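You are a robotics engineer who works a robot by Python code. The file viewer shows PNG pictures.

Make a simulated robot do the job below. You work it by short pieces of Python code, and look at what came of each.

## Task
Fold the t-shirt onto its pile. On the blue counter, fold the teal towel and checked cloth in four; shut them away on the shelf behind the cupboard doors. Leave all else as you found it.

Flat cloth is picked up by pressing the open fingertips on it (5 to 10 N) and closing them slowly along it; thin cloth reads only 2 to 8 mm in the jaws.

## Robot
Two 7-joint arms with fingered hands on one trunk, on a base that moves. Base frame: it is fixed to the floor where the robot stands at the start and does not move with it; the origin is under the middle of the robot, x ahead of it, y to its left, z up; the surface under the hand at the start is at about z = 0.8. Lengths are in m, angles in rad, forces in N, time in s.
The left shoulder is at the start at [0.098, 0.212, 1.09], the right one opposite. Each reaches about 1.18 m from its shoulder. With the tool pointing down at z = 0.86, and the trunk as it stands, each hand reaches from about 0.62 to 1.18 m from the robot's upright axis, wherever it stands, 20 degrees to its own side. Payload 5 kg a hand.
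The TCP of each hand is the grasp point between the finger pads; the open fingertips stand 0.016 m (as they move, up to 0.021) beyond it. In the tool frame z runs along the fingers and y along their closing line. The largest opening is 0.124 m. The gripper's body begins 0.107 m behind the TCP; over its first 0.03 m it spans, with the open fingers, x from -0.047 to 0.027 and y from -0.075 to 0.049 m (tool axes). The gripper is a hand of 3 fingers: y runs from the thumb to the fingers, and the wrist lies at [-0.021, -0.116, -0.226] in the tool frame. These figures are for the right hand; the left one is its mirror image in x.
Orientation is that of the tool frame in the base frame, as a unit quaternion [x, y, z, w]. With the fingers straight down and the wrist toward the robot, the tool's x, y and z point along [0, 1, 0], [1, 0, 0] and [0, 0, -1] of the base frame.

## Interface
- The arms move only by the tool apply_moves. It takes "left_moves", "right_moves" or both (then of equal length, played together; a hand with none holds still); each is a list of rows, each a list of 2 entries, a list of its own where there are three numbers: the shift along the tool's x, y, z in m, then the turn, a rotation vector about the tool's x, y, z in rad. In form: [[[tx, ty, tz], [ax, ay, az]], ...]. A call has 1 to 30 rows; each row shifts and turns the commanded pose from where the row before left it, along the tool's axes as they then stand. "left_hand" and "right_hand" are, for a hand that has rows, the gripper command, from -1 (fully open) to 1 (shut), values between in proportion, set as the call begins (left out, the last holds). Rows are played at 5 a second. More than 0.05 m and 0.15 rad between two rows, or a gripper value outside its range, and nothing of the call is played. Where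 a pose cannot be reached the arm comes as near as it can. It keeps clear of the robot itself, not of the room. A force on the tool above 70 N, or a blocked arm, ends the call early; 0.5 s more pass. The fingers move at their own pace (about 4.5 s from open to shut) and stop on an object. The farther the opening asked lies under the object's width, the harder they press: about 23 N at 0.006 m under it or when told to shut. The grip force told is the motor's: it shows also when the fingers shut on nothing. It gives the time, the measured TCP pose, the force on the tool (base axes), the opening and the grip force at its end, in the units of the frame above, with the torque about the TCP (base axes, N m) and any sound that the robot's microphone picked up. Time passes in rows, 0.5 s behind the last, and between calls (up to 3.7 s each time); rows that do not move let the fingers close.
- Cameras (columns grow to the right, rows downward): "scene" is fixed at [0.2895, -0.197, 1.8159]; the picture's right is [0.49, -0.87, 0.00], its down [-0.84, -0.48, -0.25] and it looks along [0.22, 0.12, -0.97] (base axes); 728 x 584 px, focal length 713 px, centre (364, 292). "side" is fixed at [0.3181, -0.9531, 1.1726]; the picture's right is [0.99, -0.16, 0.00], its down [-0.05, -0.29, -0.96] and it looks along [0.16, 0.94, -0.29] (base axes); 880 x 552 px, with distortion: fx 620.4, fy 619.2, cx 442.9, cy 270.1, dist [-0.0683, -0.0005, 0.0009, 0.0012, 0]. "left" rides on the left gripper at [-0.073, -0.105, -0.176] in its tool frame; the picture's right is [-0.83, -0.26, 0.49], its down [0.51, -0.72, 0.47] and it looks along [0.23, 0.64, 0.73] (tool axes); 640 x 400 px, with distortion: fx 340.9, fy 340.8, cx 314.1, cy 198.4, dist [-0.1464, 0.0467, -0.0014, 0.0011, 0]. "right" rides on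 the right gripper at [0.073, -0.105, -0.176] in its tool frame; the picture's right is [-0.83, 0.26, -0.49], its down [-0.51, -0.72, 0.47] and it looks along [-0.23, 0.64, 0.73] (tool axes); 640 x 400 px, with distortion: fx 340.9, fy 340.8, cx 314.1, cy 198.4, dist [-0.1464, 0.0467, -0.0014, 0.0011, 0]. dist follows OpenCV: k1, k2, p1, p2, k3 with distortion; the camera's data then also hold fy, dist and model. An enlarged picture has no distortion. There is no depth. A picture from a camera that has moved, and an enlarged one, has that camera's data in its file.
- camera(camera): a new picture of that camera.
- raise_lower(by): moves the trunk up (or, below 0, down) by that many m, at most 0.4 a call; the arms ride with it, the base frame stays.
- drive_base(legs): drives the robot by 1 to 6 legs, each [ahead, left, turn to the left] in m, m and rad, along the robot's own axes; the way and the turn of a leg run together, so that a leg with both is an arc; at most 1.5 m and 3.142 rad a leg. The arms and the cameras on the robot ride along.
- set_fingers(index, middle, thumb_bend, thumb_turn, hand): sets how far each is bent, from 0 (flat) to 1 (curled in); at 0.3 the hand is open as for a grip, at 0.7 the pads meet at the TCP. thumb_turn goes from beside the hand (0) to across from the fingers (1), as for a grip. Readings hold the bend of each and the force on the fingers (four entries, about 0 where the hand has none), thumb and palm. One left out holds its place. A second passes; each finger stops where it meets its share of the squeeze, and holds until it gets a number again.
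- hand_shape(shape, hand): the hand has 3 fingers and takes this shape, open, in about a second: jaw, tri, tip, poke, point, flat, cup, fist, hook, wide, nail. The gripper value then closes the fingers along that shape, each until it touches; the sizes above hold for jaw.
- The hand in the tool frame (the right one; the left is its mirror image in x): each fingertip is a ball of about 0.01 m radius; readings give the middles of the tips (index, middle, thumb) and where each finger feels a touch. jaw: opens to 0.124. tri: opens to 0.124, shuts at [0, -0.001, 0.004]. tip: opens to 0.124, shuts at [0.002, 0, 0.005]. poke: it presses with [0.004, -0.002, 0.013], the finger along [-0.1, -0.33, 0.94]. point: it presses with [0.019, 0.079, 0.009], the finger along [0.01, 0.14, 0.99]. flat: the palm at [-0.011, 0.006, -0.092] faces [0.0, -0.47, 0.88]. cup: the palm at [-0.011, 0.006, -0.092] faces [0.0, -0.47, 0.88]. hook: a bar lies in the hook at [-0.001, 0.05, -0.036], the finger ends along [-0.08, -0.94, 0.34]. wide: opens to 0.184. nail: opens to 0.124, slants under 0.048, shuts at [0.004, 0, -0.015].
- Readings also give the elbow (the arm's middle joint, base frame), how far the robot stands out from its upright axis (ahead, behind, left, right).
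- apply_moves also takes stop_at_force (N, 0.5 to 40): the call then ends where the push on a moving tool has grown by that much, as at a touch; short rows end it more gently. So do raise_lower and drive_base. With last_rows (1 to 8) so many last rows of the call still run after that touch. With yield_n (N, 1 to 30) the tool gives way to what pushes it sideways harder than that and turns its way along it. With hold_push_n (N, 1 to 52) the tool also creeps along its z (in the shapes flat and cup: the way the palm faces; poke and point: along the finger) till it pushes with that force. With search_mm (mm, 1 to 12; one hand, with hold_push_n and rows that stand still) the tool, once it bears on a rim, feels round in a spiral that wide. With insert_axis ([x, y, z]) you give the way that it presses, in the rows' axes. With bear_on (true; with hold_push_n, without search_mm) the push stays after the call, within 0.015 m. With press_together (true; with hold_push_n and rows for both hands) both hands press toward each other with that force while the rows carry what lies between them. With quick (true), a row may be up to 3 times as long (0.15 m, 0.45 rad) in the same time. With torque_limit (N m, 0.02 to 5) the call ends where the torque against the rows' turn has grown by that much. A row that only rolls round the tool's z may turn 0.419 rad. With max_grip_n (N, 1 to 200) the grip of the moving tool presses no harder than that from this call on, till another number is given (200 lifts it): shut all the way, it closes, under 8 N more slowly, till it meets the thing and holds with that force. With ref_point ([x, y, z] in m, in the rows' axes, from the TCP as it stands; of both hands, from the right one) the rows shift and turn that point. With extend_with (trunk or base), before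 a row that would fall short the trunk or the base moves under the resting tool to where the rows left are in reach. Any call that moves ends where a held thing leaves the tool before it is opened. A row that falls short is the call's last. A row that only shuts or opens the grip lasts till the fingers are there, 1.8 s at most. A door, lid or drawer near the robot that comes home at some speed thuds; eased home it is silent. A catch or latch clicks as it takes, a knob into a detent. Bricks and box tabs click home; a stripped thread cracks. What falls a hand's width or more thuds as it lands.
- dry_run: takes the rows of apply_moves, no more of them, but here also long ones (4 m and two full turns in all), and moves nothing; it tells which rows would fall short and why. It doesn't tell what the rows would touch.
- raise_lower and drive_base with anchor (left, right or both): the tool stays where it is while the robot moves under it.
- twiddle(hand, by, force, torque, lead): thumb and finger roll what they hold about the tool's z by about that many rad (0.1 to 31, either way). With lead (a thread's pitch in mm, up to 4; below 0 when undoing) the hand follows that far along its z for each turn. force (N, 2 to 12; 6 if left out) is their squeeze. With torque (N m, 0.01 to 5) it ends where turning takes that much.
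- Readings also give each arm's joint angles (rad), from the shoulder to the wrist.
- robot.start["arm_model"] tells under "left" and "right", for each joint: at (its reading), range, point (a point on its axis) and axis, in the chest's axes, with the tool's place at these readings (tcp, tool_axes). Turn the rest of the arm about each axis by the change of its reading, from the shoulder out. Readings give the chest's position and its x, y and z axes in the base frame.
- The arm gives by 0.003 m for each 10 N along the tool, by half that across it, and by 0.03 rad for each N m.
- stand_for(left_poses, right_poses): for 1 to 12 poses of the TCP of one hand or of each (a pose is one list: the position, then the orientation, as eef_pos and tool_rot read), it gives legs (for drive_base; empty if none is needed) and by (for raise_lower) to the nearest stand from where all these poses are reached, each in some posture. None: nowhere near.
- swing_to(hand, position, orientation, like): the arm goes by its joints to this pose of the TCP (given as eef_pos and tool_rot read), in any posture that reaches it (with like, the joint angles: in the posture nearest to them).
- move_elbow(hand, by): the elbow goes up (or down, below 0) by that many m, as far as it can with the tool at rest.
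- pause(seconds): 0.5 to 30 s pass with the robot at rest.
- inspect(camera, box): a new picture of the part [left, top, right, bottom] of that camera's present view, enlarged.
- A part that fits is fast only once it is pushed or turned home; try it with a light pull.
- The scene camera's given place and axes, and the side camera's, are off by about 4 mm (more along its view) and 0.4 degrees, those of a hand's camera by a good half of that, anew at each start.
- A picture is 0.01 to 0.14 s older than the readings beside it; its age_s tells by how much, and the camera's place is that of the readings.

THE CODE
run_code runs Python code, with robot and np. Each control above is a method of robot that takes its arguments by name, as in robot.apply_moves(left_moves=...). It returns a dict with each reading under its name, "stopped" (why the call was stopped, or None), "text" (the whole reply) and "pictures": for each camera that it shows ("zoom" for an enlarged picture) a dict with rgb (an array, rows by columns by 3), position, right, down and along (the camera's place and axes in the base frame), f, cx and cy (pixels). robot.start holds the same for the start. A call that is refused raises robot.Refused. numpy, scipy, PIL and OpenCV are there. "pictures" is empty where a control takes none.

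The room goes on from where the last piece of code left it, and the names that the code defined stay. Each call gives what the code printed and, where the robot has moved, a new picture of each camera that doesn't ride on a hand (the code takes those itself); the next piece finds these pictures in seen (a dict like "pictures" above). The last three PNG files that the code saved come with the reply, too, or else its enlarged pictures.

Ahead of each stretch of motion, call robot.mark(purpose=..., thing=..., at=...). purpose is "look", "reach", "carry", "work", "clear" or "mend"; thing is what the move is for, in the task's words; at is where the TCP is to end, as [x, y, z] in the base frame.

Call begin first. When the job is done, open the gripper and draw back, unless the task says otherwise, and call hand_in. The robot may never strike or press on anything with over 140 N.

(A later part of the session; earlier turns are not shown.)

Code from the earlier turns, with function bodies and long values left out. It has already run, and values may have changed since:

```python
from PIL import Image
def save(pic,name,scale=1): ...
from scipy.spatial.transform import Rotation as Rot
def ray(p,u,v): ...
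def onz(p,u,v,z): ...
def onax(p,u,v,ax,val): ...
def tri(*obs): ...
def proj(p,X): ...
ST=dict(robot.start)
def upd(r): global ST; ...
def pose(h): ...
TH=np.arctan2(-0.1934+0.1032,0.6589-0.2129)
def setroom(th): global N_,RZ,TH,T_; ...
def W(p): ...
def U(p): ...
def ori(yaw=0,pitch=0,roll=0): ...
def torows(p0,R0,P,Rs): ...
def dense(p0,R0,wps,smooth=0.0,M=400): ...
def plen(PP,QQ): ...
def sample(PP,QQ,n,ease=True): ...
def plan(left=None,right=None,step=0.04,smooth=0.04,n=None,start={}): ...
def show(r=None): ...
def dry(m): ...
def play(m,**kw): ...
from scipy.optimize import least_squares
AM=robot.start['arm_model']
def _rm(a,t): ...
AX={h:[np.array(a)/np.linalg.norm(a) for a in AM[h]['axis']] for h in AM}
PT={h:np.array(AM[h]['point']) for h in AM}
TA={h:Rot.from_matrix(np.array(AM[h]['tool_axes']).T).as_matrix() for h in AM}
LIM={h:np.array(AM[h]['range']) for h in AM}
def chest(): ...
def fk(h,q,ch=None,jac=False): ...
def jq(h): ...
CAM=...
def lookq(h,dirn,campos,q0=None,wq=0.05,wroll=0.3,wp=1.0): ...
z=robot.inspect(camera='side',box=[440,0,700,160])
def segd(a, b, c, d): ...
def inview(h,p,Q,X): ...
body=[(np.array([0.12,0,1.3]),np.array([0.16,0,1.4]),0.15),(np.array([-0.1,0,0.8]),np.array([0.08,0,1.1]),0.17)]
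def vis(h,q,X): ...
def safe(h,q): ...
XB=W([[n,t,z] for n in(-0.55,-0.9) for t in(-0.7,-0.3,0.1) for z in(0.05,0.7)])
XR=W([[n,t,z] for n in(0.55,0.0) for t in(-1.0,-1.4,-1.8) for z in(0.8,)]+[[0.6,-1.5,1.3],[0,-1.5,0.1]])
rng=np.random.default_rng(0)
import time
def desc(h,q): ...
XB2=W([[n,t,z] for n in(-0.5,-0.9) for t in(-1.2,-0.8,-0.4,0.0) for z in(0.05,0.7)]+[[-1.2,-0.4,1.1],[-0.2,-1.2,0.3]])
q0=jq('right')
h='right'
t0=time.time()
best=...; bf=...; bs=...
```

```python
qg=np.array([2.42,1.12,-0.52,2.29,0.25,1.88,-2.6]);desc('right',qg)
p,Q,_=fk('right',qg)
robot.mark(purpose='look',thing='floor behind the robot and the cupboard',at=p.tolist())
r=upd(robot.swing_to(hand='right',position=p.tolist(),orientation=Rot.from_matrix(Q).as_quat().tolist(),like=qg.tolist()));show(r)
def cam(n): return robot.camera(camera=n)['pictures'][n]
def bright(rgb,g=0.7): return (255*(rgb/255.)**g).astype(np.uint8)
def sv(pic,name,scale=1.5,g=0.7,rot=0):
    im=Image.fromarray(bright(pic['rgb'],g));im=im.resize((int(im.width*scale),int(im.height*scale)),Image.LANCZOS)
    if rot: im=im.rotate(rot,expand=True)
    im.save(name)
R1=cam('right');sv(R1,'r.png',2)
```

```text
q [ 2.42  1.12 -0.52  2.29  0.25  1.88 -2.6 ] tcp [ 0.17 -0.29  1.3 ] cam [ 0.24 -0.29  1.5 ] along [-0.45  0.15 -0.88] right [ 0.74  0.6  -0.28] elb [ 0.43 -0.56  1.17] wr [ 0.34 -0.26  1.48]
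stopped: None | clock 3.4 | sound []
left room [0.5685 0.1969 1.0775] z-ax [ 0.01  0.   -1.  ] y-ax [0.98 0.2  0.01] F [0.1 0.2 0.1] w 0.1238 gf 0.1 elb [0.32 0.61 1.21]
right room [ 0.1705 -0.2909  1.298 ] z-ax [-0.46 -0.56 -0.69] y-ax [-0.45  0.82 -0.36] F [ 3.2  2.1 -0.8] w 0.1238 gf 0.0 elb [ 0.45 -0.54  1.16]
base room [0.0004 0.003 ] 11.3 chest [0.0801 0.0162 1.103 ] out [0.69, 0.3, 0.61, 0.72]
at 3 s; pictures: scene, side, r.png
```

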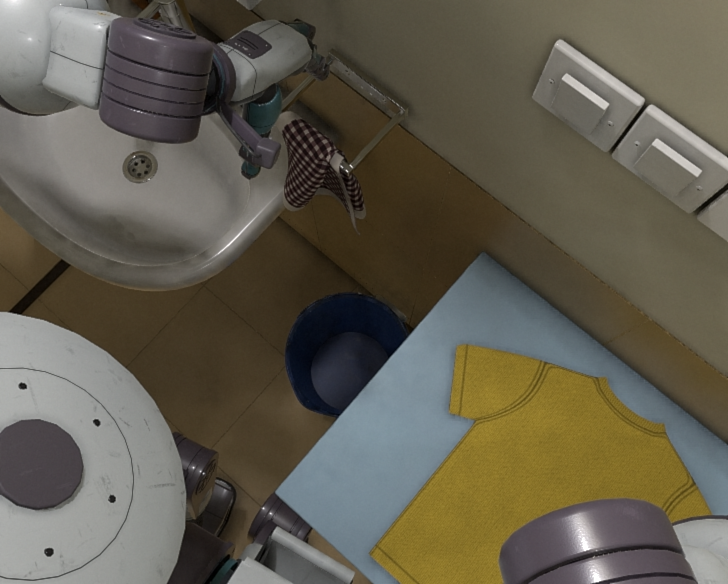

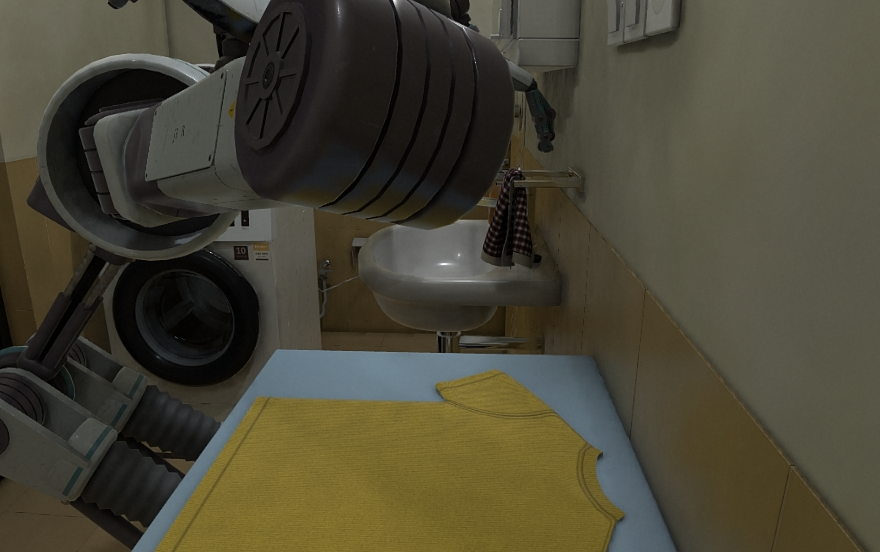

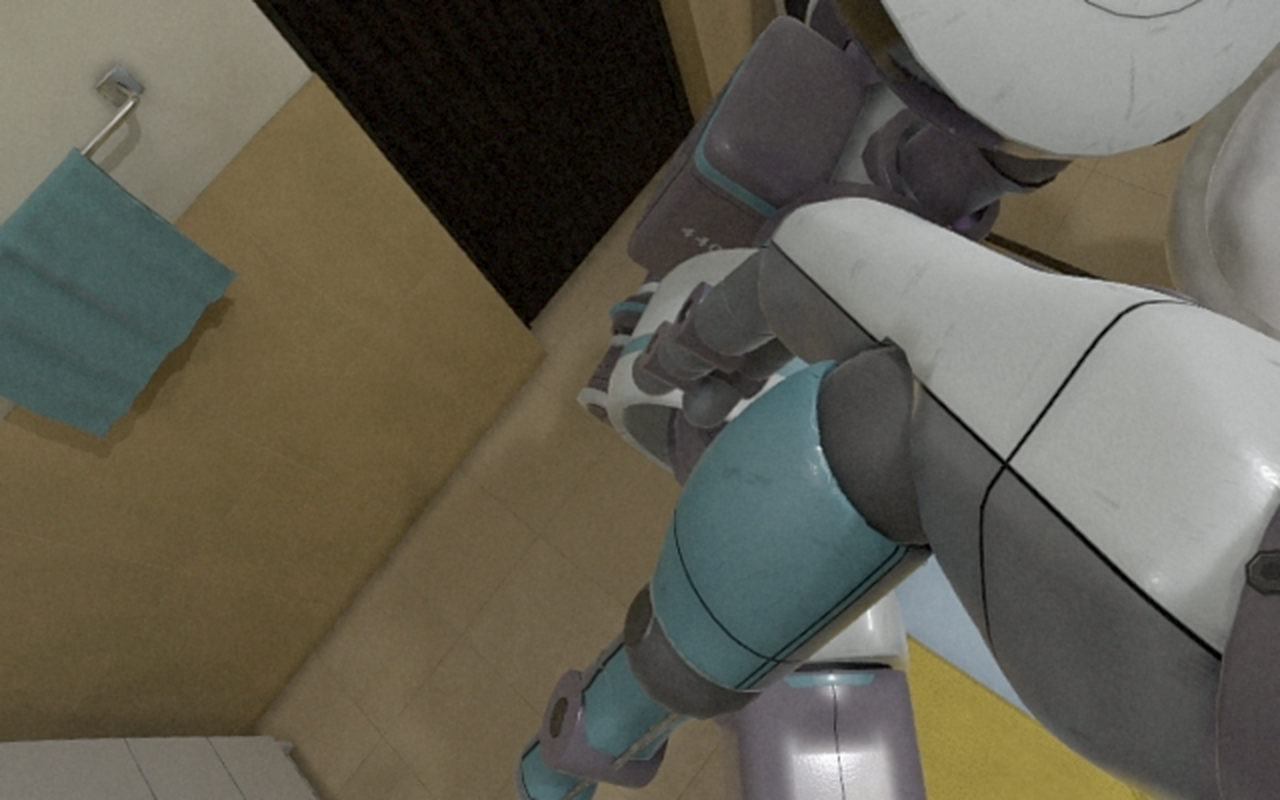

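```python
def ons(p,u,v,ax,val):
    o,d=ray(p,u,v);o=U(o);d=U(d);return o+d*(val-o[ax])/d[ax]
for u,v in[(545,355),(400,545),(258,728),(530,325),(690,125),(315,795),(290,750)]: print('floor',ons(R1,u/2,v/2,2,0))
nb=ons(R1,200,272,2,0)[0]
for nm,u,v in[('mount',117,85),('tile top',315,75),('tile top2',178,222)]: print(nm,ons(R1,u/2,v/2,0,nb))
for nm,u,v in[('bar end',137,97),('towel top',77,150),('towel bot',236,275),('towel bot2',105,436)]: print(nm,ons(R1,u/2,v/2,0,nb+0.07))
S1=seen['scene']
for nm,u,v in[('hemL',371,553),('armpit',474,421),('sl1',449,414),('sl2',459,346),('sh',548,362),('neckL',606,378),('neckR',665,425),('shR',697,486),('cFL',483,252),('cNL',277,492),('cback',727,448),('cfront',372,583)]: print(nm,ons(S1,u,v,2,0.802))
z=robot.inspect(camera='right',box=[0,0,260,240]);sv(z['pictures']['zoom'],'z.png',1)
z=robot.inspect(camera='right',box=[0,280,240,400]);sv(z['pictures']['zoom'],'z2.png',1)
z=robot.inspect(camera='scene',box=[360,240,728,584]);sv(z['pictures']['zoom'],'z3.png',1)
```

```text
floor [-0.8087 -0.0591  0.    ]
floor [-0.7895 -0.6871  0.    ]
floor [-0.7853 -1.2946 -0.    ]
floor [-0.9122 -0.0131  0.    ]
floor [-0.9379  0.7713  0.    ]
floor [-0.5339 -1.2719  0.    ]
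floor [-0.668  -1.2567  0.    ]
mount [-0.7914 -0.2592  1.1487]
tile top [-0.7914 -0.0518  0.9702]
tile top2 [-0.7914 -0.3514  0.9702]
bar end [-0.7214 -0.2563  1.1486]
towel top [-0.7214 -0.3506  1.1557]
towel bot [-0.7214 -0.3586  0.8863]
towel bot2 [-0.7214 -0.6658  0.8815]
hemL [ 0.2542 -0.2075  0.802 ]
armpit [ 0.4811 -0.2029  0.802 ]
sl1 [ 0.4657 -0.1702  0.802 ]
sl2 [ 0.5503 -0.12    0.802 ]
sh [ 0.6156 -0.231   0.802 ]
neckL [ 0.6512 -0.3073  0.802 ]
neckR [ 0.6517 -0.4087  0.802 ]
shR [ 0.6123 -0.4892  0.802 ]
cFL [ 0.6842 -0.0578  0.802 ]
cNL [ 0.2298 -0.0587  0.802 ]
cback [ 0.682 -0.492  0.802]
cfront [ 0.2266 -0.233   0.802 ]
at 3 s; pictures: z.png, z2.png, z3.png
```

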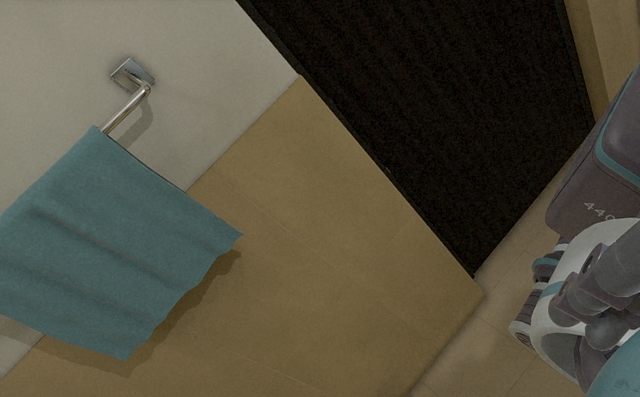

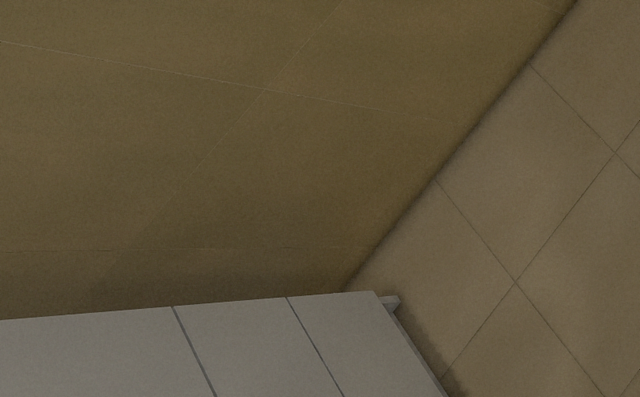

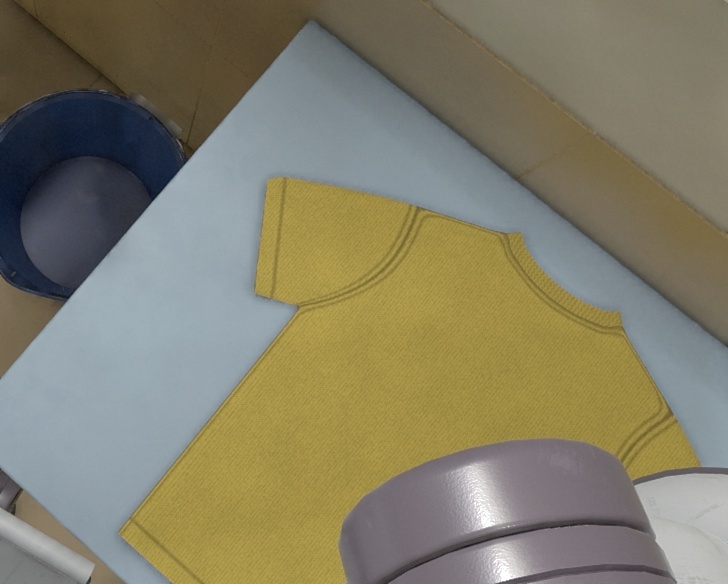

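```python
def basepose():
    b=ST['robot x, y, heading'];u=U([b[0],b[1],0]);return np.array([u[0],u[1],b[2]-TH])
def chest_at(n,t,hd,dz=0):
    b=ST['robot x, y, heading'];c,C=chest()
    R0=Rot.from_euler('z',b[2]).as_matrix();R1_=Rot.from_euler('z',np.radians(hd)+TH).as_matrix()
    return R1_@R0.T@(c-np.array([b[0],b[1],0]))+W([n,t,dz]),R1_@R0.T@C
def legto(n,t,hd,frm=None):
    b=basepose() if frm is None else np.array([frm[0],frm[1],np.radians(frm[2])])
    dth=np.radians(hd)-b[2];d=Rot.from_euler('z',-b[2]).apply([n-b[0],t-b[1],0])[:2]
    if abs(dth)>1e-6:
        V=np.array([[np.sin(dth),-(1-np.cos(dth))],[1-np.cos(dth),np.sin(dth)]])/dth
        d=np.linalg.solve(V,d)
    return [float(d[0]),float(d[1]),float(dth)]
def desc(h,q,ch=None):
    p,Q,pts=fk(h,q,ch)
    print(' q',np.round(q,2),'tcp',U(p).round(2),'cam',U(p+Q@CAM[h]['p']).round(2),'along',U(Q@CAM[h]['a']).round(2),'right',U(Q@CAM[h]['r']).round(2),'elb',U(pts[3]).round(2),'wr',U(pts[5]).round(2))
def lookq(h,dirn,campos,q0=None,wq=0.05,wroll=0.3,wp=1.0,ch=None,roll=0):
    q0=jq(h) if q0 is None else q0;dirn=W(dirn)/np.linalg.norm(dirn)
    def f(q):
        p,Q,pts=fk(h,q,ch)
        return np.r_[(Q@CAM[h]['a']-dirn)*1.5,wp*(p+Q@CAM[h]['p']-W(campos)),wroll*((Q@CAM[h]['r'])[2]-roll),wq*(q-q0)]
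    s=least_squares(f,np.clip(q0,LIM[h][:,0]+.16,LIM[h][:,1]-.16),bounds=(LIM[h][:,0]+.15,LIM[h][:,1]-.15));q=s.x
    desc(h,q,ch);return q
def ik(h,p,Q,q0=None,ch=None,wq=0.003,marg=0.05):
    q0=jq(h) if q0 is None else q0;Qm=Q.as_matrix()
    def f(q):
        a,A,_=fk(h,q,ch);return np.r_[a-p,0.3*Rot.from_matrix(A@Qm.T).as_rotvec(),wq*(q-q0)]
    s=least_squares(f,np.clip(q0,LIM[h][:,0]+marg+.01,LIM[h][:,1]-marg-.01),bounds=(LIM[h][:,0]+marg,LIM[h][:,1]-marg))
    return s.x,np.linalg.norm(s.fun[:6])
qs=np.array(AM['right']['at'])
ch=chest_at(-0.3,-0.15,-10)
qa=lookq('right',[0.25,-0.85,-0.42],[0.2,-0.5,1.4],q0=qs,ch=ch,wroll=0.1,roll=0.3)
qb=lookq('right',[0.1,-0.9,-0.42],[0.15,-0.45,1.4],q0=qs,ch=ch,wroll=0.1,roll=0.3)
desc('left',jq('left'),ch);desc('right',jq('right'),ch)
ch=chest_at(-0.32,-0.36,0)
for h,p in(('right',[0.3,-0.5,0.82]),('right',[0.58,-0.52,0.82]),('left',[0.3,-0.2,0.82]),('left',[0.58,-0.2,0.82])):
    for yaw in (-90,-45,0,45,90):
        q,e=ik(h,W(p),ori(yaw),np.array(AM[h]['at']),ch);print(h,p,yaw,round(e,3),end='');desc(h,q,ch)
```

```text
q [ 2.82  1.28 -1.6   2.1  -2.31  1.86 -1.53] tcp [ 0.29 -0.76  1.23] cam [ 0.25 -0.59  1.36] along [ 0.28 -0.86 -0.42] right [-0.87 -0.42  0.27] elb [-0.18 -0.84  1.19] wr [ 0.14 -0.6   1.37]
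 q [ 0.91  2.42  0.34  2.27 -1.57  1.64 -1.44] tcp [ 0.12 -0.65  1.28] cam [ 0.13 -0.47  1.4 ] along [ 0.1  -0.9  -0.42] right [-0.75 -0.35  0.56] elb [-0.36 -0.67  1.45] wr [ 0.03 -0.47  1.44]
 q [ 2.52  0.81 -1.37  2.28  1.38 -1.68  1.44] tcp [ 0.3  -0.18  1.08] cam [ 0.18 -0.23  1.25] along [ 0.67  0.12 -0.73] right [-0.39 -0.77 -0.49] elb [0.22 0.3  1.21] wr [ 0.19 -0.13  1.3 ]
 q [ 2.35  1.06 -0.42  2.29  0.24  1.86 -2.53] tcp [-0.25 -0.49  1.3 ] cam [-0.18 -0.51  1.5 ] along [-0.37  0.3  -0.88] right [ 0.91  0.3  -0.28] elb [-0.07 -0.82  1.16] wr [-0.07 -0.52  1.48]
right [0.3, -0.5, 0.82] -90 0.0 q [ 2.38  0.58 -1.88  2.06 -1.61  1.96 -0.12] tcp [ 0.3  -0.5   0.82] cam [ 0.37 -0.4   1.  ] along [-0.23 -0.64 -0.73] right [-0.83 -0.26  0.49] elb [ 0.19 -0.8   1.16] wr [ 0.28 -0.38  1.05]
right [0.3, -0.5, 0.82] -45 0.0 q [ 2.14  0.75 -1.62  2.28 -2.16  1.96 -0.91] tcp [ 0.3  -0.5   0.82] cam [ 0.28 -0.37  1.  ] along [ 0.29 -0.61 -0.73] right [-0.4  -0.77  0.49] elb [ 0.15 -0.87  1.07] wr [ 0.2  -0.43  1.05]
right [0.3, -0.5, 0.82] 0 0.0 q [ 1.85  0.96 -1.31  2.37 -2.36  1.56 -1.8 ] tcp [ 0.3  -0.5   0.82] cam [ 0.2  -0.43  1.  ] along [ 0.64 -0.23 -0.73] right [ 0.26 -0.83  0.49] elb [ 0.07 -0.95  1.  ] wr [ 0.18 -0.52  1.05]
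right [0.3, -0.5, 0.82] 45 0.0 q [ 1.82  1.09 -1.25  2.26 -1.96  1.06 -2.74] tcp [ 0.3  -0.5   0.82] cam [ 0.17 -0.52  1.  ] along [ 0.62  0.29 -0.73] right [ 0.77 -0.4   0.49] elb [ 0.02 -0.98  1.01] wr [ 0.23 -0.6   1.05]
right [0.3, -0.5, 0.82] 90 0.107 q [ 2.83  0.78 -2.52  2.28 -1.91  0.31 -2.95] tcp [ 0.27 -0.46  0.8 ] cam [ 0.14 -0.53  0.95] along [ 0.51  0.54 -0.67] right [0.75 0.11 0.65] elb [ 0.08 -0.89  1.28] wr [ 0.22 -0.56  1.02]
right [0.58, -0.52, 0.82] -90 0.0 q [ 2.19  0.36 -1.66  1.2  -2.    1.96 -0.8 ] tcp [ 0.58 -0.52  0.82] cam [ 0.65 -0.42  1.  ] along [-0.23 -0.64 -0.73] right [-0.83 -0.26  0.49] elb [ 0.24 -0.71  1.08] wr [ 0.56 -0.4   1.05]
right [0.58, -0.52, 0.82] -45 0.0 q [ 2.03  0.55 -1.42  1.52 -2.36  1.72 -1.47] tcp [ 0.58 -0.52  0.82] cam [ 0.56 -0.39  1.  ] along [ 0.29 -0.62 -0.73] right [-0.4  -0.77  0.49] elb [ 0.2  -0.79  1.03] wr [ 0.48 -0.45  1.05]
right [0.58, -0.52, 0.82] 0 0.0 q [ 1.96  0.71 -1.33  1.61 -2.25  1.26 -2.21] tcp [ 0.58 -0.52  0.82] cam [ 0.47 -0.45  1.  ] along [ 0.64 -0.23 -0.73] right [ 0.26 -0.83  0.49] elb [ 0.16 -0.86  1.01] wr [ 0.46 -0.54  1.05]
right [0.58, -0.52, 0.82] 45 0.04 q [ 2.43  0.72 -2.03  1.57 -1.57  0.61 -2.95] tcp [ 0.57 -0.51  0.82] cam [ 0.43 -0.51  0.99] along [ 0.68  0.21 -0.7 ] right [ 0.7  -0.46  0.55] elb [ 0.15 -0.87  1.16] wr [ 0.48 -0.59  1.04]
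right [0.58, -0.52, 0.82] 90 0.184 q [ 2.67  0.6  -2.52  1.75 -1.98  0.05 -2.95] tcp [ 0.53 -0.48  0.79] cam [ 0.36 -0.55  0.9 ] along [ 0.71  0.5  -0.49] right [0.57 0.01 0.82] elb [ 0.15 -0.82  1.25] wr [ 0.42 -0.59  0.98]
left [0.3, -0.2, 0.82] -90 0.0 q [ 1.85  1.05 -1.24  2.02  1.83 -1.15 -0.71] tcp [ 0.3  -0.2   0.82] cam [ 0.23 -0.1   1.  ] along [ 0.23 -0.64 -0.73] right [-0.83  0.26 -0.49] elb [0.03 0.25 1.01] wr [ 0.32 -0.08  1.05]
left [0.3, -0.2, 0.82] -45 0.0 q [ 2.13  1.15 -1.61  2.25  1.25 -0.9   0.4 ] tcp [ 0.3  -0.2   0.82] cam [ 0.17 -0.18  1.  ] along [ 0.62 -0.29 -0.73] right [-0.77 -0.4  -0.49] elb [0.   0.27 1.07] wr [ 0.23 -0.1   1.05]
left [0.3, -0.2, 0.82] 0 0.0 q [ 2.16  1.03 -1.65  2.38  0.83 -1.38  1.43] tcp [ 0.3  -0.2   0.82] cam [ 0.2  -0.27  1.  ] along [ 0.64  0.23 -0.73] right [-0.26 -0.83 -0.49] elb [0.05 0.24 1.08] wr [ 0.18 -0.18  1.05]
left [0.3, -0.2, 0.82] 45 0.0 q [ 2.17  0.8  -1.66  2.29  0.98 -1.91  2.21] tcp [ 0.3  -0.2   0.82] cam [ 0.28 -0.33  1.  ] along [ 0.29  0.62 -0.73] right [ 0.4  -0.77 -0.49] elb [0.13 0.17 1.08] wr [ 0.2  -0.27  1.05]
left [0.3, -0.2, 0.82] 90 0.007 q [ 2.38  0.63 -1.88  2.07  1.5  -1.96  2.95] tcp [ 0.3  -0.2   0.82] cam [ 0.38 -0.3   1.  ] along [-0.23  0.64 -0.73] right [ 0.82 -0.27 -0.5 ] elb [0.18 0.1  1.15] wr [ 0.28 -0.31  1.05]
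left [0.58, -0.2, 0.82] -90 0.0 q [ 1.91  0.54 -1.07  1.07  1.76 -1.46 -1.12] tcp [ 0.58 -0.2   0.82] cam [ 0.51 -0.1   1.  ] along [ 0.23 -0.64 -0.73] right [-0.83  0.26 -0.49] elb [0.19 0.07 0.98] wr [ 0.6  -0.08  1.05]
left [0.58, -0.2, 0.82] -45 0.0 q [ 2.    0.74 -1.36  1.44  1.5  -0.99 -0.13] tcp [ 0.58 -0.2   0.82] cam [ 0.45 -0.18  1.  ] along [ 0.62 -0.29 -0.73] right [-0.77 -0.4  -0.49] elb [0.15 0.15 1.03] wr [ 0.51 -0.1   1.05]
left [0.58, -0.2, 0.82] 0 0.0 q [ 2.17  0.72 -1.62  1.61  1.   -1.12  1.03] tcp [ 0.58 -0.2   0.82] cam [ 0.47 -0.27  1.  ] along [ 0.64  0.23 -0.73] right [-0.26 -0.83 -0.49] elb [0.16 0.14 1.08] wr [ 0.46 -0.18  1.05]
left [0.58, -0.2, 0.82] 45 0.0 q [ 2.2   0.55 -1.67  1.52  0.95 -1.59  1.77] tcp [ 0.58 -0.2   0.82] cam [ 0.56 -0.33  1.  ] along [ 0.29  0.62 -0.73] right [ 0.4  -0.77 -0.49] elb [0.2  0.07 1.09] wr [ 0.48 -0.27  1.05]
left [0.58, -0.2, 0.82] 90 0.0 q [ 2.19  0.36 -1.66  1.2   1.14 -1.95  2.33] tcp [ 0.58 -0.2   0.82] cam [ 0.65 -0.3   1.  ] along [-0.23  0.64 -0.73] right [ 0.83 -0.26 -0.49] elb [ 0.24 -0.01  1.08] wr [ 0.56 -0.32  1.05]
at 3 s; pictures: none, as the robot has not moved
```

```python
for u,v in[(275,738),(208,738),(127,740),(0,742)]: print(ons(R1,u/2,v/2,1,-1.245))
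leg=legto(-0.30,-0.10,0);print(leg)
ch=chest_at(-0.30,-0.10,0)
robot.mark(purpose='reach',thing='t-shirt',at=fk('right',jq('right'),ch)[0].tolist())
r=upd(robot.drive_base(legs=[leg]));show(r)
print(r['text'][:300])
qa=lookq('right',[0.2,-0.85,-0.45],[0.2,-0.42,1.38],q0=np.array([2.6,1.2,-1.6,2.1,0.83,-1.8,1.6]),wroll=0.1,roll=0.3)
```

```text
[-0.6992 -1.245   0.0403]
[-0.7082 -1.245   0.2437]
[-0.712  -1.245   0.4433]
[-0.7249 -1.245   0.6702]
[-0.30956391214025525, -0.07318633180030273, -0.19655054315307693]
stopped: None | clock 6.2 | sound []
left room [ 0.2972 -0.0221  1.0773] z-ax [ 0.01 -0.   -1.  ] y-ax [1.   0.   0.01] F [0. 0. 0.] w 0.1238 gf 0.1 elb [0.13 0.43 1.21]
right room [-0.1897 -0.4217  1.2982] z-ax [-0.57 -0.45 -0.69] y-ax [-0.28  0.89 -0.36] F [ 3.6  1.9 -0.8] w 0.1238 gf 0.0 elb [ 0.04 -0.72  1.16]
base room [-0.3006 -0.1028] 0.1 chest [-0.2176 -0.1031  1.103 ] out [0.69, 0.3, 0.62, 0.72]
clock: 6.2
left_eef_pos: [0.2869, -0.0806, 1.0773]
left_tool_rot: [0.773, 0.634, 0.001, 0.003]
left_ft_force: [0.0, 0.0, 0.0]
left_ft_torque: [-0.01, 0.0, 0.0]
left_grip_width: 0.1238
left_finger_force: 0.1
left_shape: jaw
left_bend: [0.3, 0.3, 0.3, 0.97]
left_finger forces: [0.1, 0.1, 0.0, 0.0, 0.0
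 q [ 1.09  2.19  0.09  2.33  1.32 -1.7   1.89] tcp [ 0.2  -0.62  1.24] cam [ 0.18 -0.45  1.37] along [ 0.2  -0.86 -0.46] right [-0.85 -0.39  0.35] elb [-0.29 -0.7   1.36] wr [ 0.07 -0.46  1.39]
at 6 s; pictures: scene, side
```

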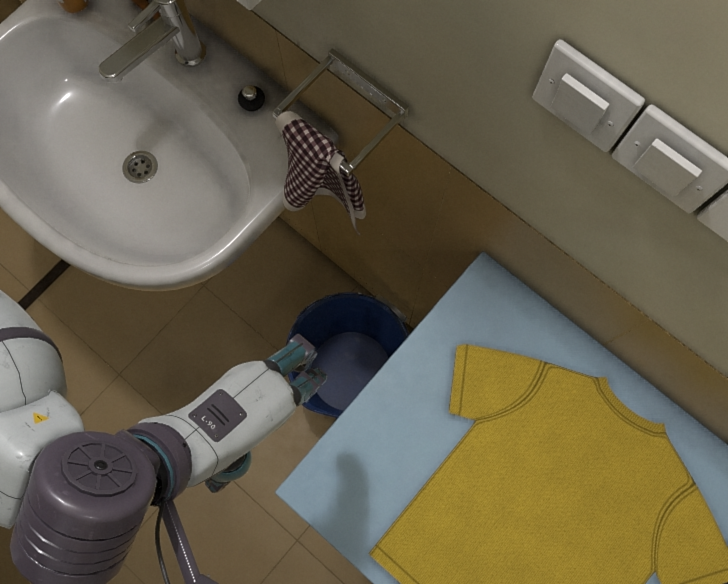

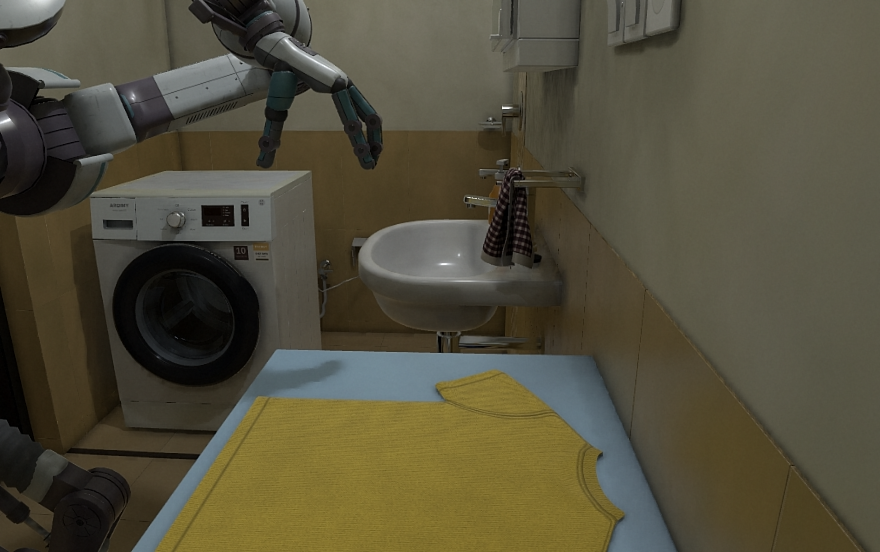

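```python
qa=lookq('right',[0.22,-0.85,-0.45],[0.22,-0.48,1.36],q0=np.array([2.6,1.2,-1.6,2.1,0.83,-1.8,1.6]),wroll=0.1,roll=0.3,wq=0.12)
for s in np.linspace(0,1,7): desc('right',jq('right')+(qa-jq('right'))*s)
def swing(h,q=None,p=None,Q=None):
    if p is None:
        p,Qm,_=fk(h,q);Q=Rot.from_matrix(Qm)
    kw={} if q is None else dict(like=[float(x) for x in q])
    return upd(robot.swing_to(hand=h,position=[float(x) for x in p],orientation=Q.as_quat().tolist(),**kw))
def mark(purpose,thing,at): robot.mark(purpose=purpose,thing=thing,at=[float(x) for x in at])
mark('look','the pile and the cupboard',fk('right',qa)[0])
try:
    r=swing('right',qa);show(r);print(jq('right'))
    R2=cam('right');sv(R2,'r.png',2)
except robot.Refused as e: print('refused',e)
```

```text
q [ 2.69  1.57 -1.51  2.16  0.7  -1.86  1.65] tcp [ 0.3  -0.74  1.18] cam [ 0.27 -0.57  1.32] along [ 0.25 -0.85 -0.45] right [-0.91 -0.36  0.18] elb [-0.17 -0.79  1.11] wr [ 0.16 -0.58  1.31]
 q [ 2.35  1.06 -0.42  2.29  0.24  1.86 -2.53] tcp [-0.19 -0.42  1.3 ] cam [-0.12 -0.43  1.5 ] along [-0.42  0.24 -0.88] right [ 0.85  0.45 -0.28] elb [ 0.04 -0.72  1.16] wr [-0.01 -0.42  1.48]
 q [ 2.4   1.14 -0.6   2.27  0.32  1.24 -1.83] tcp [-0.19 -0.28  1.44] cam [-0.02 -0.37  1.55] along [-0.67  0.56 -0.48] right [ 0.46 -0.2  -0.87] elb [ 0.01 -0.74  1.16] wr [ 0.02 -0.42  1.47]
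 q [ 2.46  1.23 -0.78  2.25  0.4   0.62 -1.13] tcp [-0.02 -0.22  1.57] cam [ 0.12 -0.38  1.52] along [-0.54  0.83  0.14] right [-0.59 -0.25 -0.77] elb [-0.03 -0.76  1.16] wr [ 0.06 -0.44  1.46]
 q [ 2.52  1.31 -0.97  2.23  0.47  0.   -0.44] tcp [ 0.21 -0.29  1.59] cam [ 0.19 -0.42  1.41] along [0.08 0.74 0.67] right [-0.99  0.    0.12] elb [-0.06 -0.77  1.16] wr [ 0.09 -0.46  1.43]
 q [ 2.58  1.4  -1.15  2.2   0.55 -0.62  0.26] tcp [ 0.36 -0.45  1.48] cam [ 0.19 -0.44  1.34] along [0.74 0.15 0.65] right [-0.62 -0.22  0.75] elb [-0.1  -0.78  1.15] wr [ 0.12 -0.49  1.4 ]
 q [ 2.64  1.48 -1.33  2.18  0.62 -1.24  0.96] tcp [ 0.38 -0.61  1.33] cam [ 0.22 -0.46  1.34] along [ 0.81 -0.56  0.12] right [-0.53 -0.64  0.56] elb [-0.14 -0.79  1.13] wr [ 0.14 -0.53  1.36]
 q [ 2.69  1.57 -1.51  2.16  0.7  -1.86  1.65] tcp [ 0.3  -0.74  1.18] cam [ 0.27 -0.57  1.32] along [ 0.25 -0.85 -0.45] right [-0.91 -0.36  0.18] elb [-0.17 -0.79  1.11] wr [ 0.16 -0.58  1.31]
stopped: None | clock 15.0 | sound []
left room [ 0.2967 -0.0226  1.0777] z-ax [ 0.01 -0.   -1.  ] y-ax [1.   0.   0.01] F [ 0.  -0.2  0.2] w 0.1238 gf 0.2 elb [0.13 0.43 1.21]
right room [ 0.3035 -0.7382  1.1802] z-ax [ 0.48 -0.27 -0.83] y-ax [ 0.15 -0.91  0.39] F [-0.3  0.9  0.6] w 0.1238 gf 0.0 elb [-0.17 -0.79  1.11]
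base room [-0.3007 -0.1028] 0.1 chest [-0.2178 -0.1032  1.1022] out [0.69, 0.3, 0.61, 0.77]
[ 2.396  1.569 -1.211  2.157  0.698 -1.855  1.653]
at 15 s; pictures: scene, side, r.png
```

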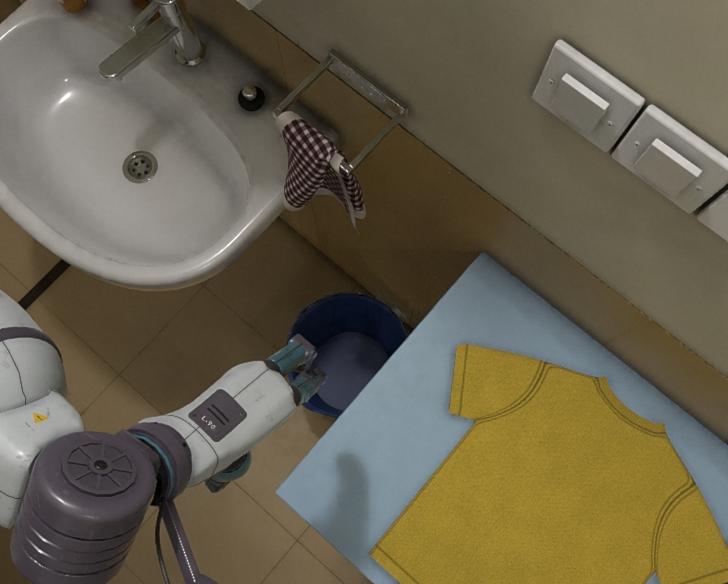

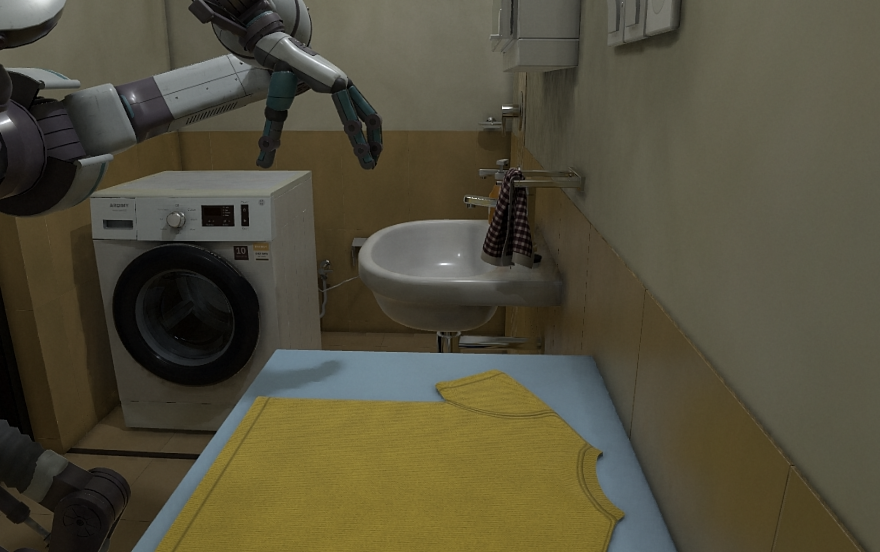

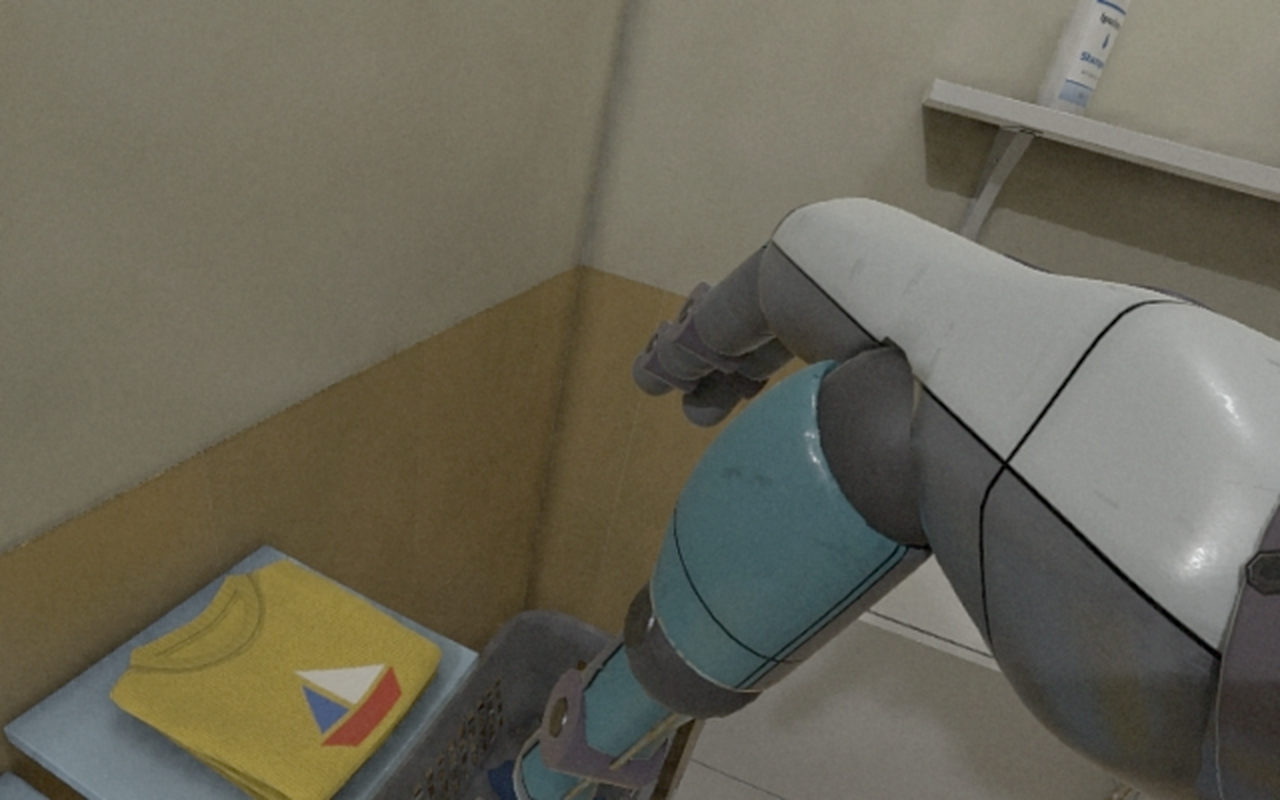

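```python
def zoom(c,box,name=None,g=0.7,scale=1):
    z=robot.inspect(camera=c,box=[int(b) for b in box])['pictures']['zoom']
    if name: sv(z,name,scale,g)
    return z
for nm,u,v in[('shelf back right',268,545),('shelf back left',5,730),('counter corner',8,772),('tile corner',581,267),('tile',0,555)]: print(nm,ons(R2,u/2,v/2,0,0.684))
for nm,u,v in[('shelf front right',478,654),('shelf fr',375,790),('shelf left',88,798)]: print(nm,ons(R2,u/2,v/2,2,0.8))
for nm,u,v in[('pile',283,560),('pile',440,647),('pile',111,697),('pile',330,799),('pile',255,797),('neck',230,577),('neck',133,652)]: print(nm,ons(R2,u/2,v/2,2,0.83))
Z1=zoom('right',[0,250,260,400],'z.png',scale=2)
Z2=zoom('right',[320,270,640,400],'z2.png',scale=2)
```

```text
shelf back right [ 0.684  -0.919   0.8539]
shelf back left [ 0.684  -0.6833  0.8538]
counter corner [ 0.684  -0.6756  0.8163]
tile corner [ 0.684  -1.5812  0.9779]
tile [ 0.684  -0.7153  0.9883]
shelf front right [ 0.4709 -0.9585  0.8   ]
shelf fr [ 0.4668 -0.8028  0.8   ]
shelf left [ 0.6344 -0.6932  0.8   ]
pile [ 0.6785 -0.9298  0.83  ]
pile [ 0.491  -0.9248  0.83  ]
pile [ 0.6714 -0.7433  0.83  ]
pile [ 0.4772 -0.7678  0.83  ]
pile [ 0.5215 -0.7424  0.83  ]
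neck [ 0.7005 -0.8848  0.83  ]
neck [ 0.6955 -0.7798  0.83  ]
at 15 s; pictures: z.png, z2.png
```

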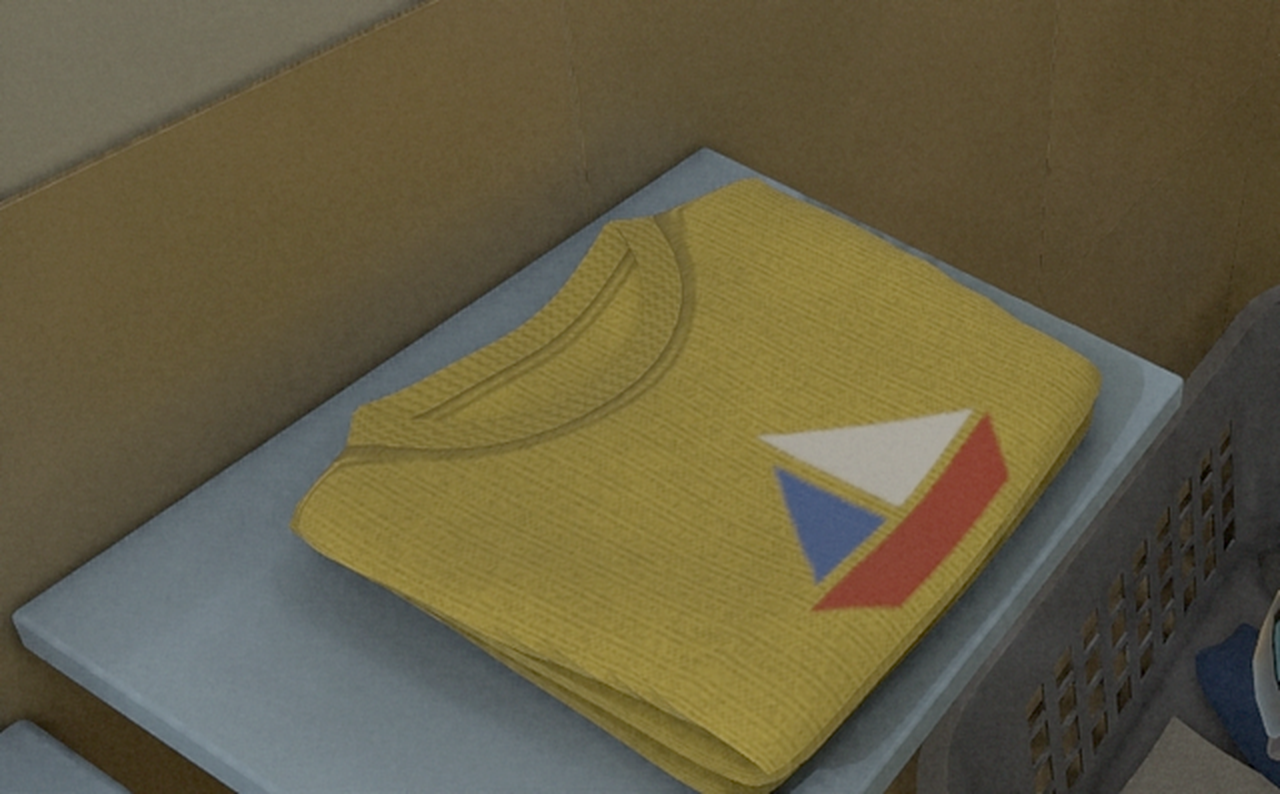

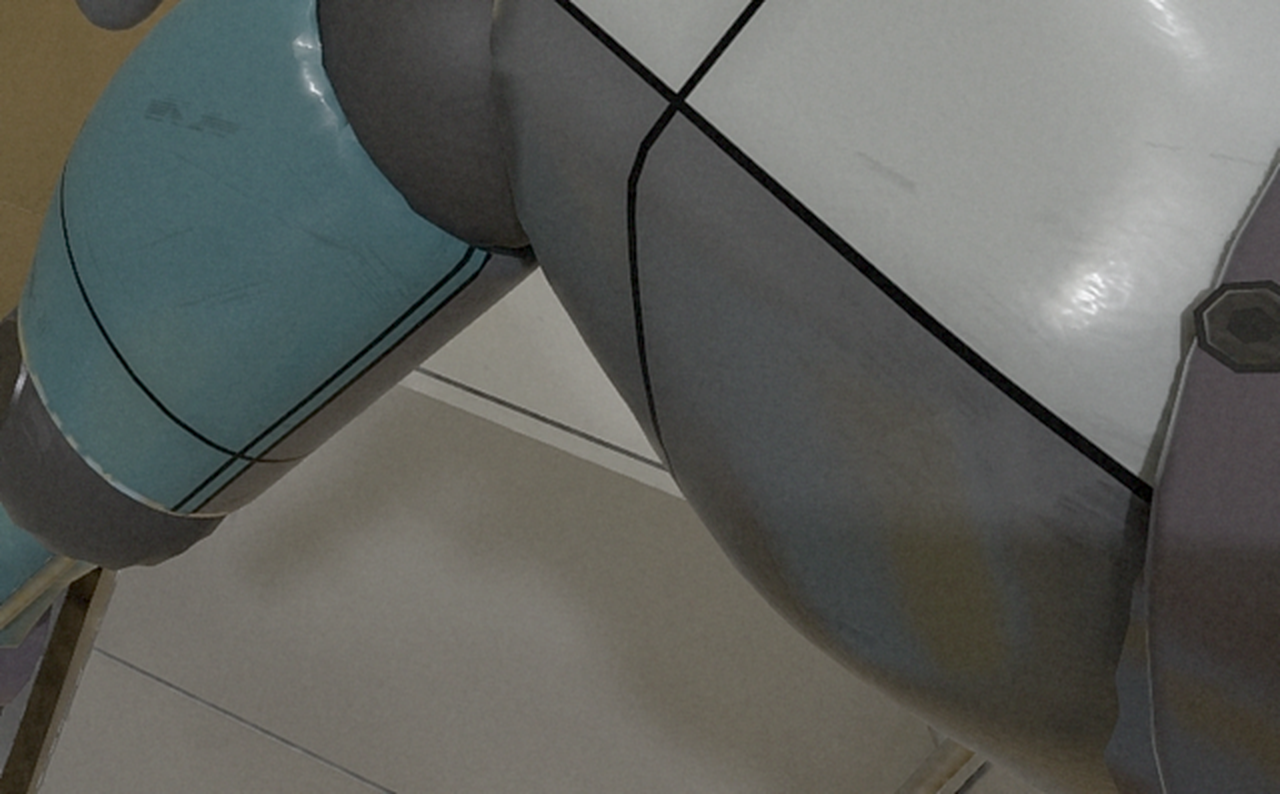

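```python
S2=seen['scene'];L2=cam('left')
leg=legto(-0.31,-0.35,0);print(leg)
mark('reach','t-shirt',pose('left')[0]+W([-0.01,-0.247,0]))
r=upd(robot.drive_base(legs=[leg]));show(r)
R3=cam('right');sv(R3,'r.png',2);L3=cam('left');sv(L3,'l.png',2)
```

```text
[-0.00951155420866683, -0.24714840817276923, -0.0015505431530769276]
stopped: None | clock 17.9 | sound []
left room [ 0.287  -0.2704  1.0776] z-ax [ 0.01 -0.   -1.  ] y-ax [ 1.   -0.    0.01] F [0.1 0.1 0.1] w 0.1238 gf 0.1 elb [0.12 0.18 1.21]
right room [ 0.2934 -0.9857  1.1813] z-ax [ 0.48 -0.28 -0.83] y-ax [ 0.15 -0.91  0.39] F [-0.   1.   1.2] w 0.1238 gf 0.1 elb [-0.18 -1.04  1.11]
base room [-0.3095 -0.3515] -0.1 chest [-0.2274 -0.3508  1.1021] out [0.69, 0.3, 0.62, 0.77]
at 18 s; pictures: scene, side, r.png, l.png
```

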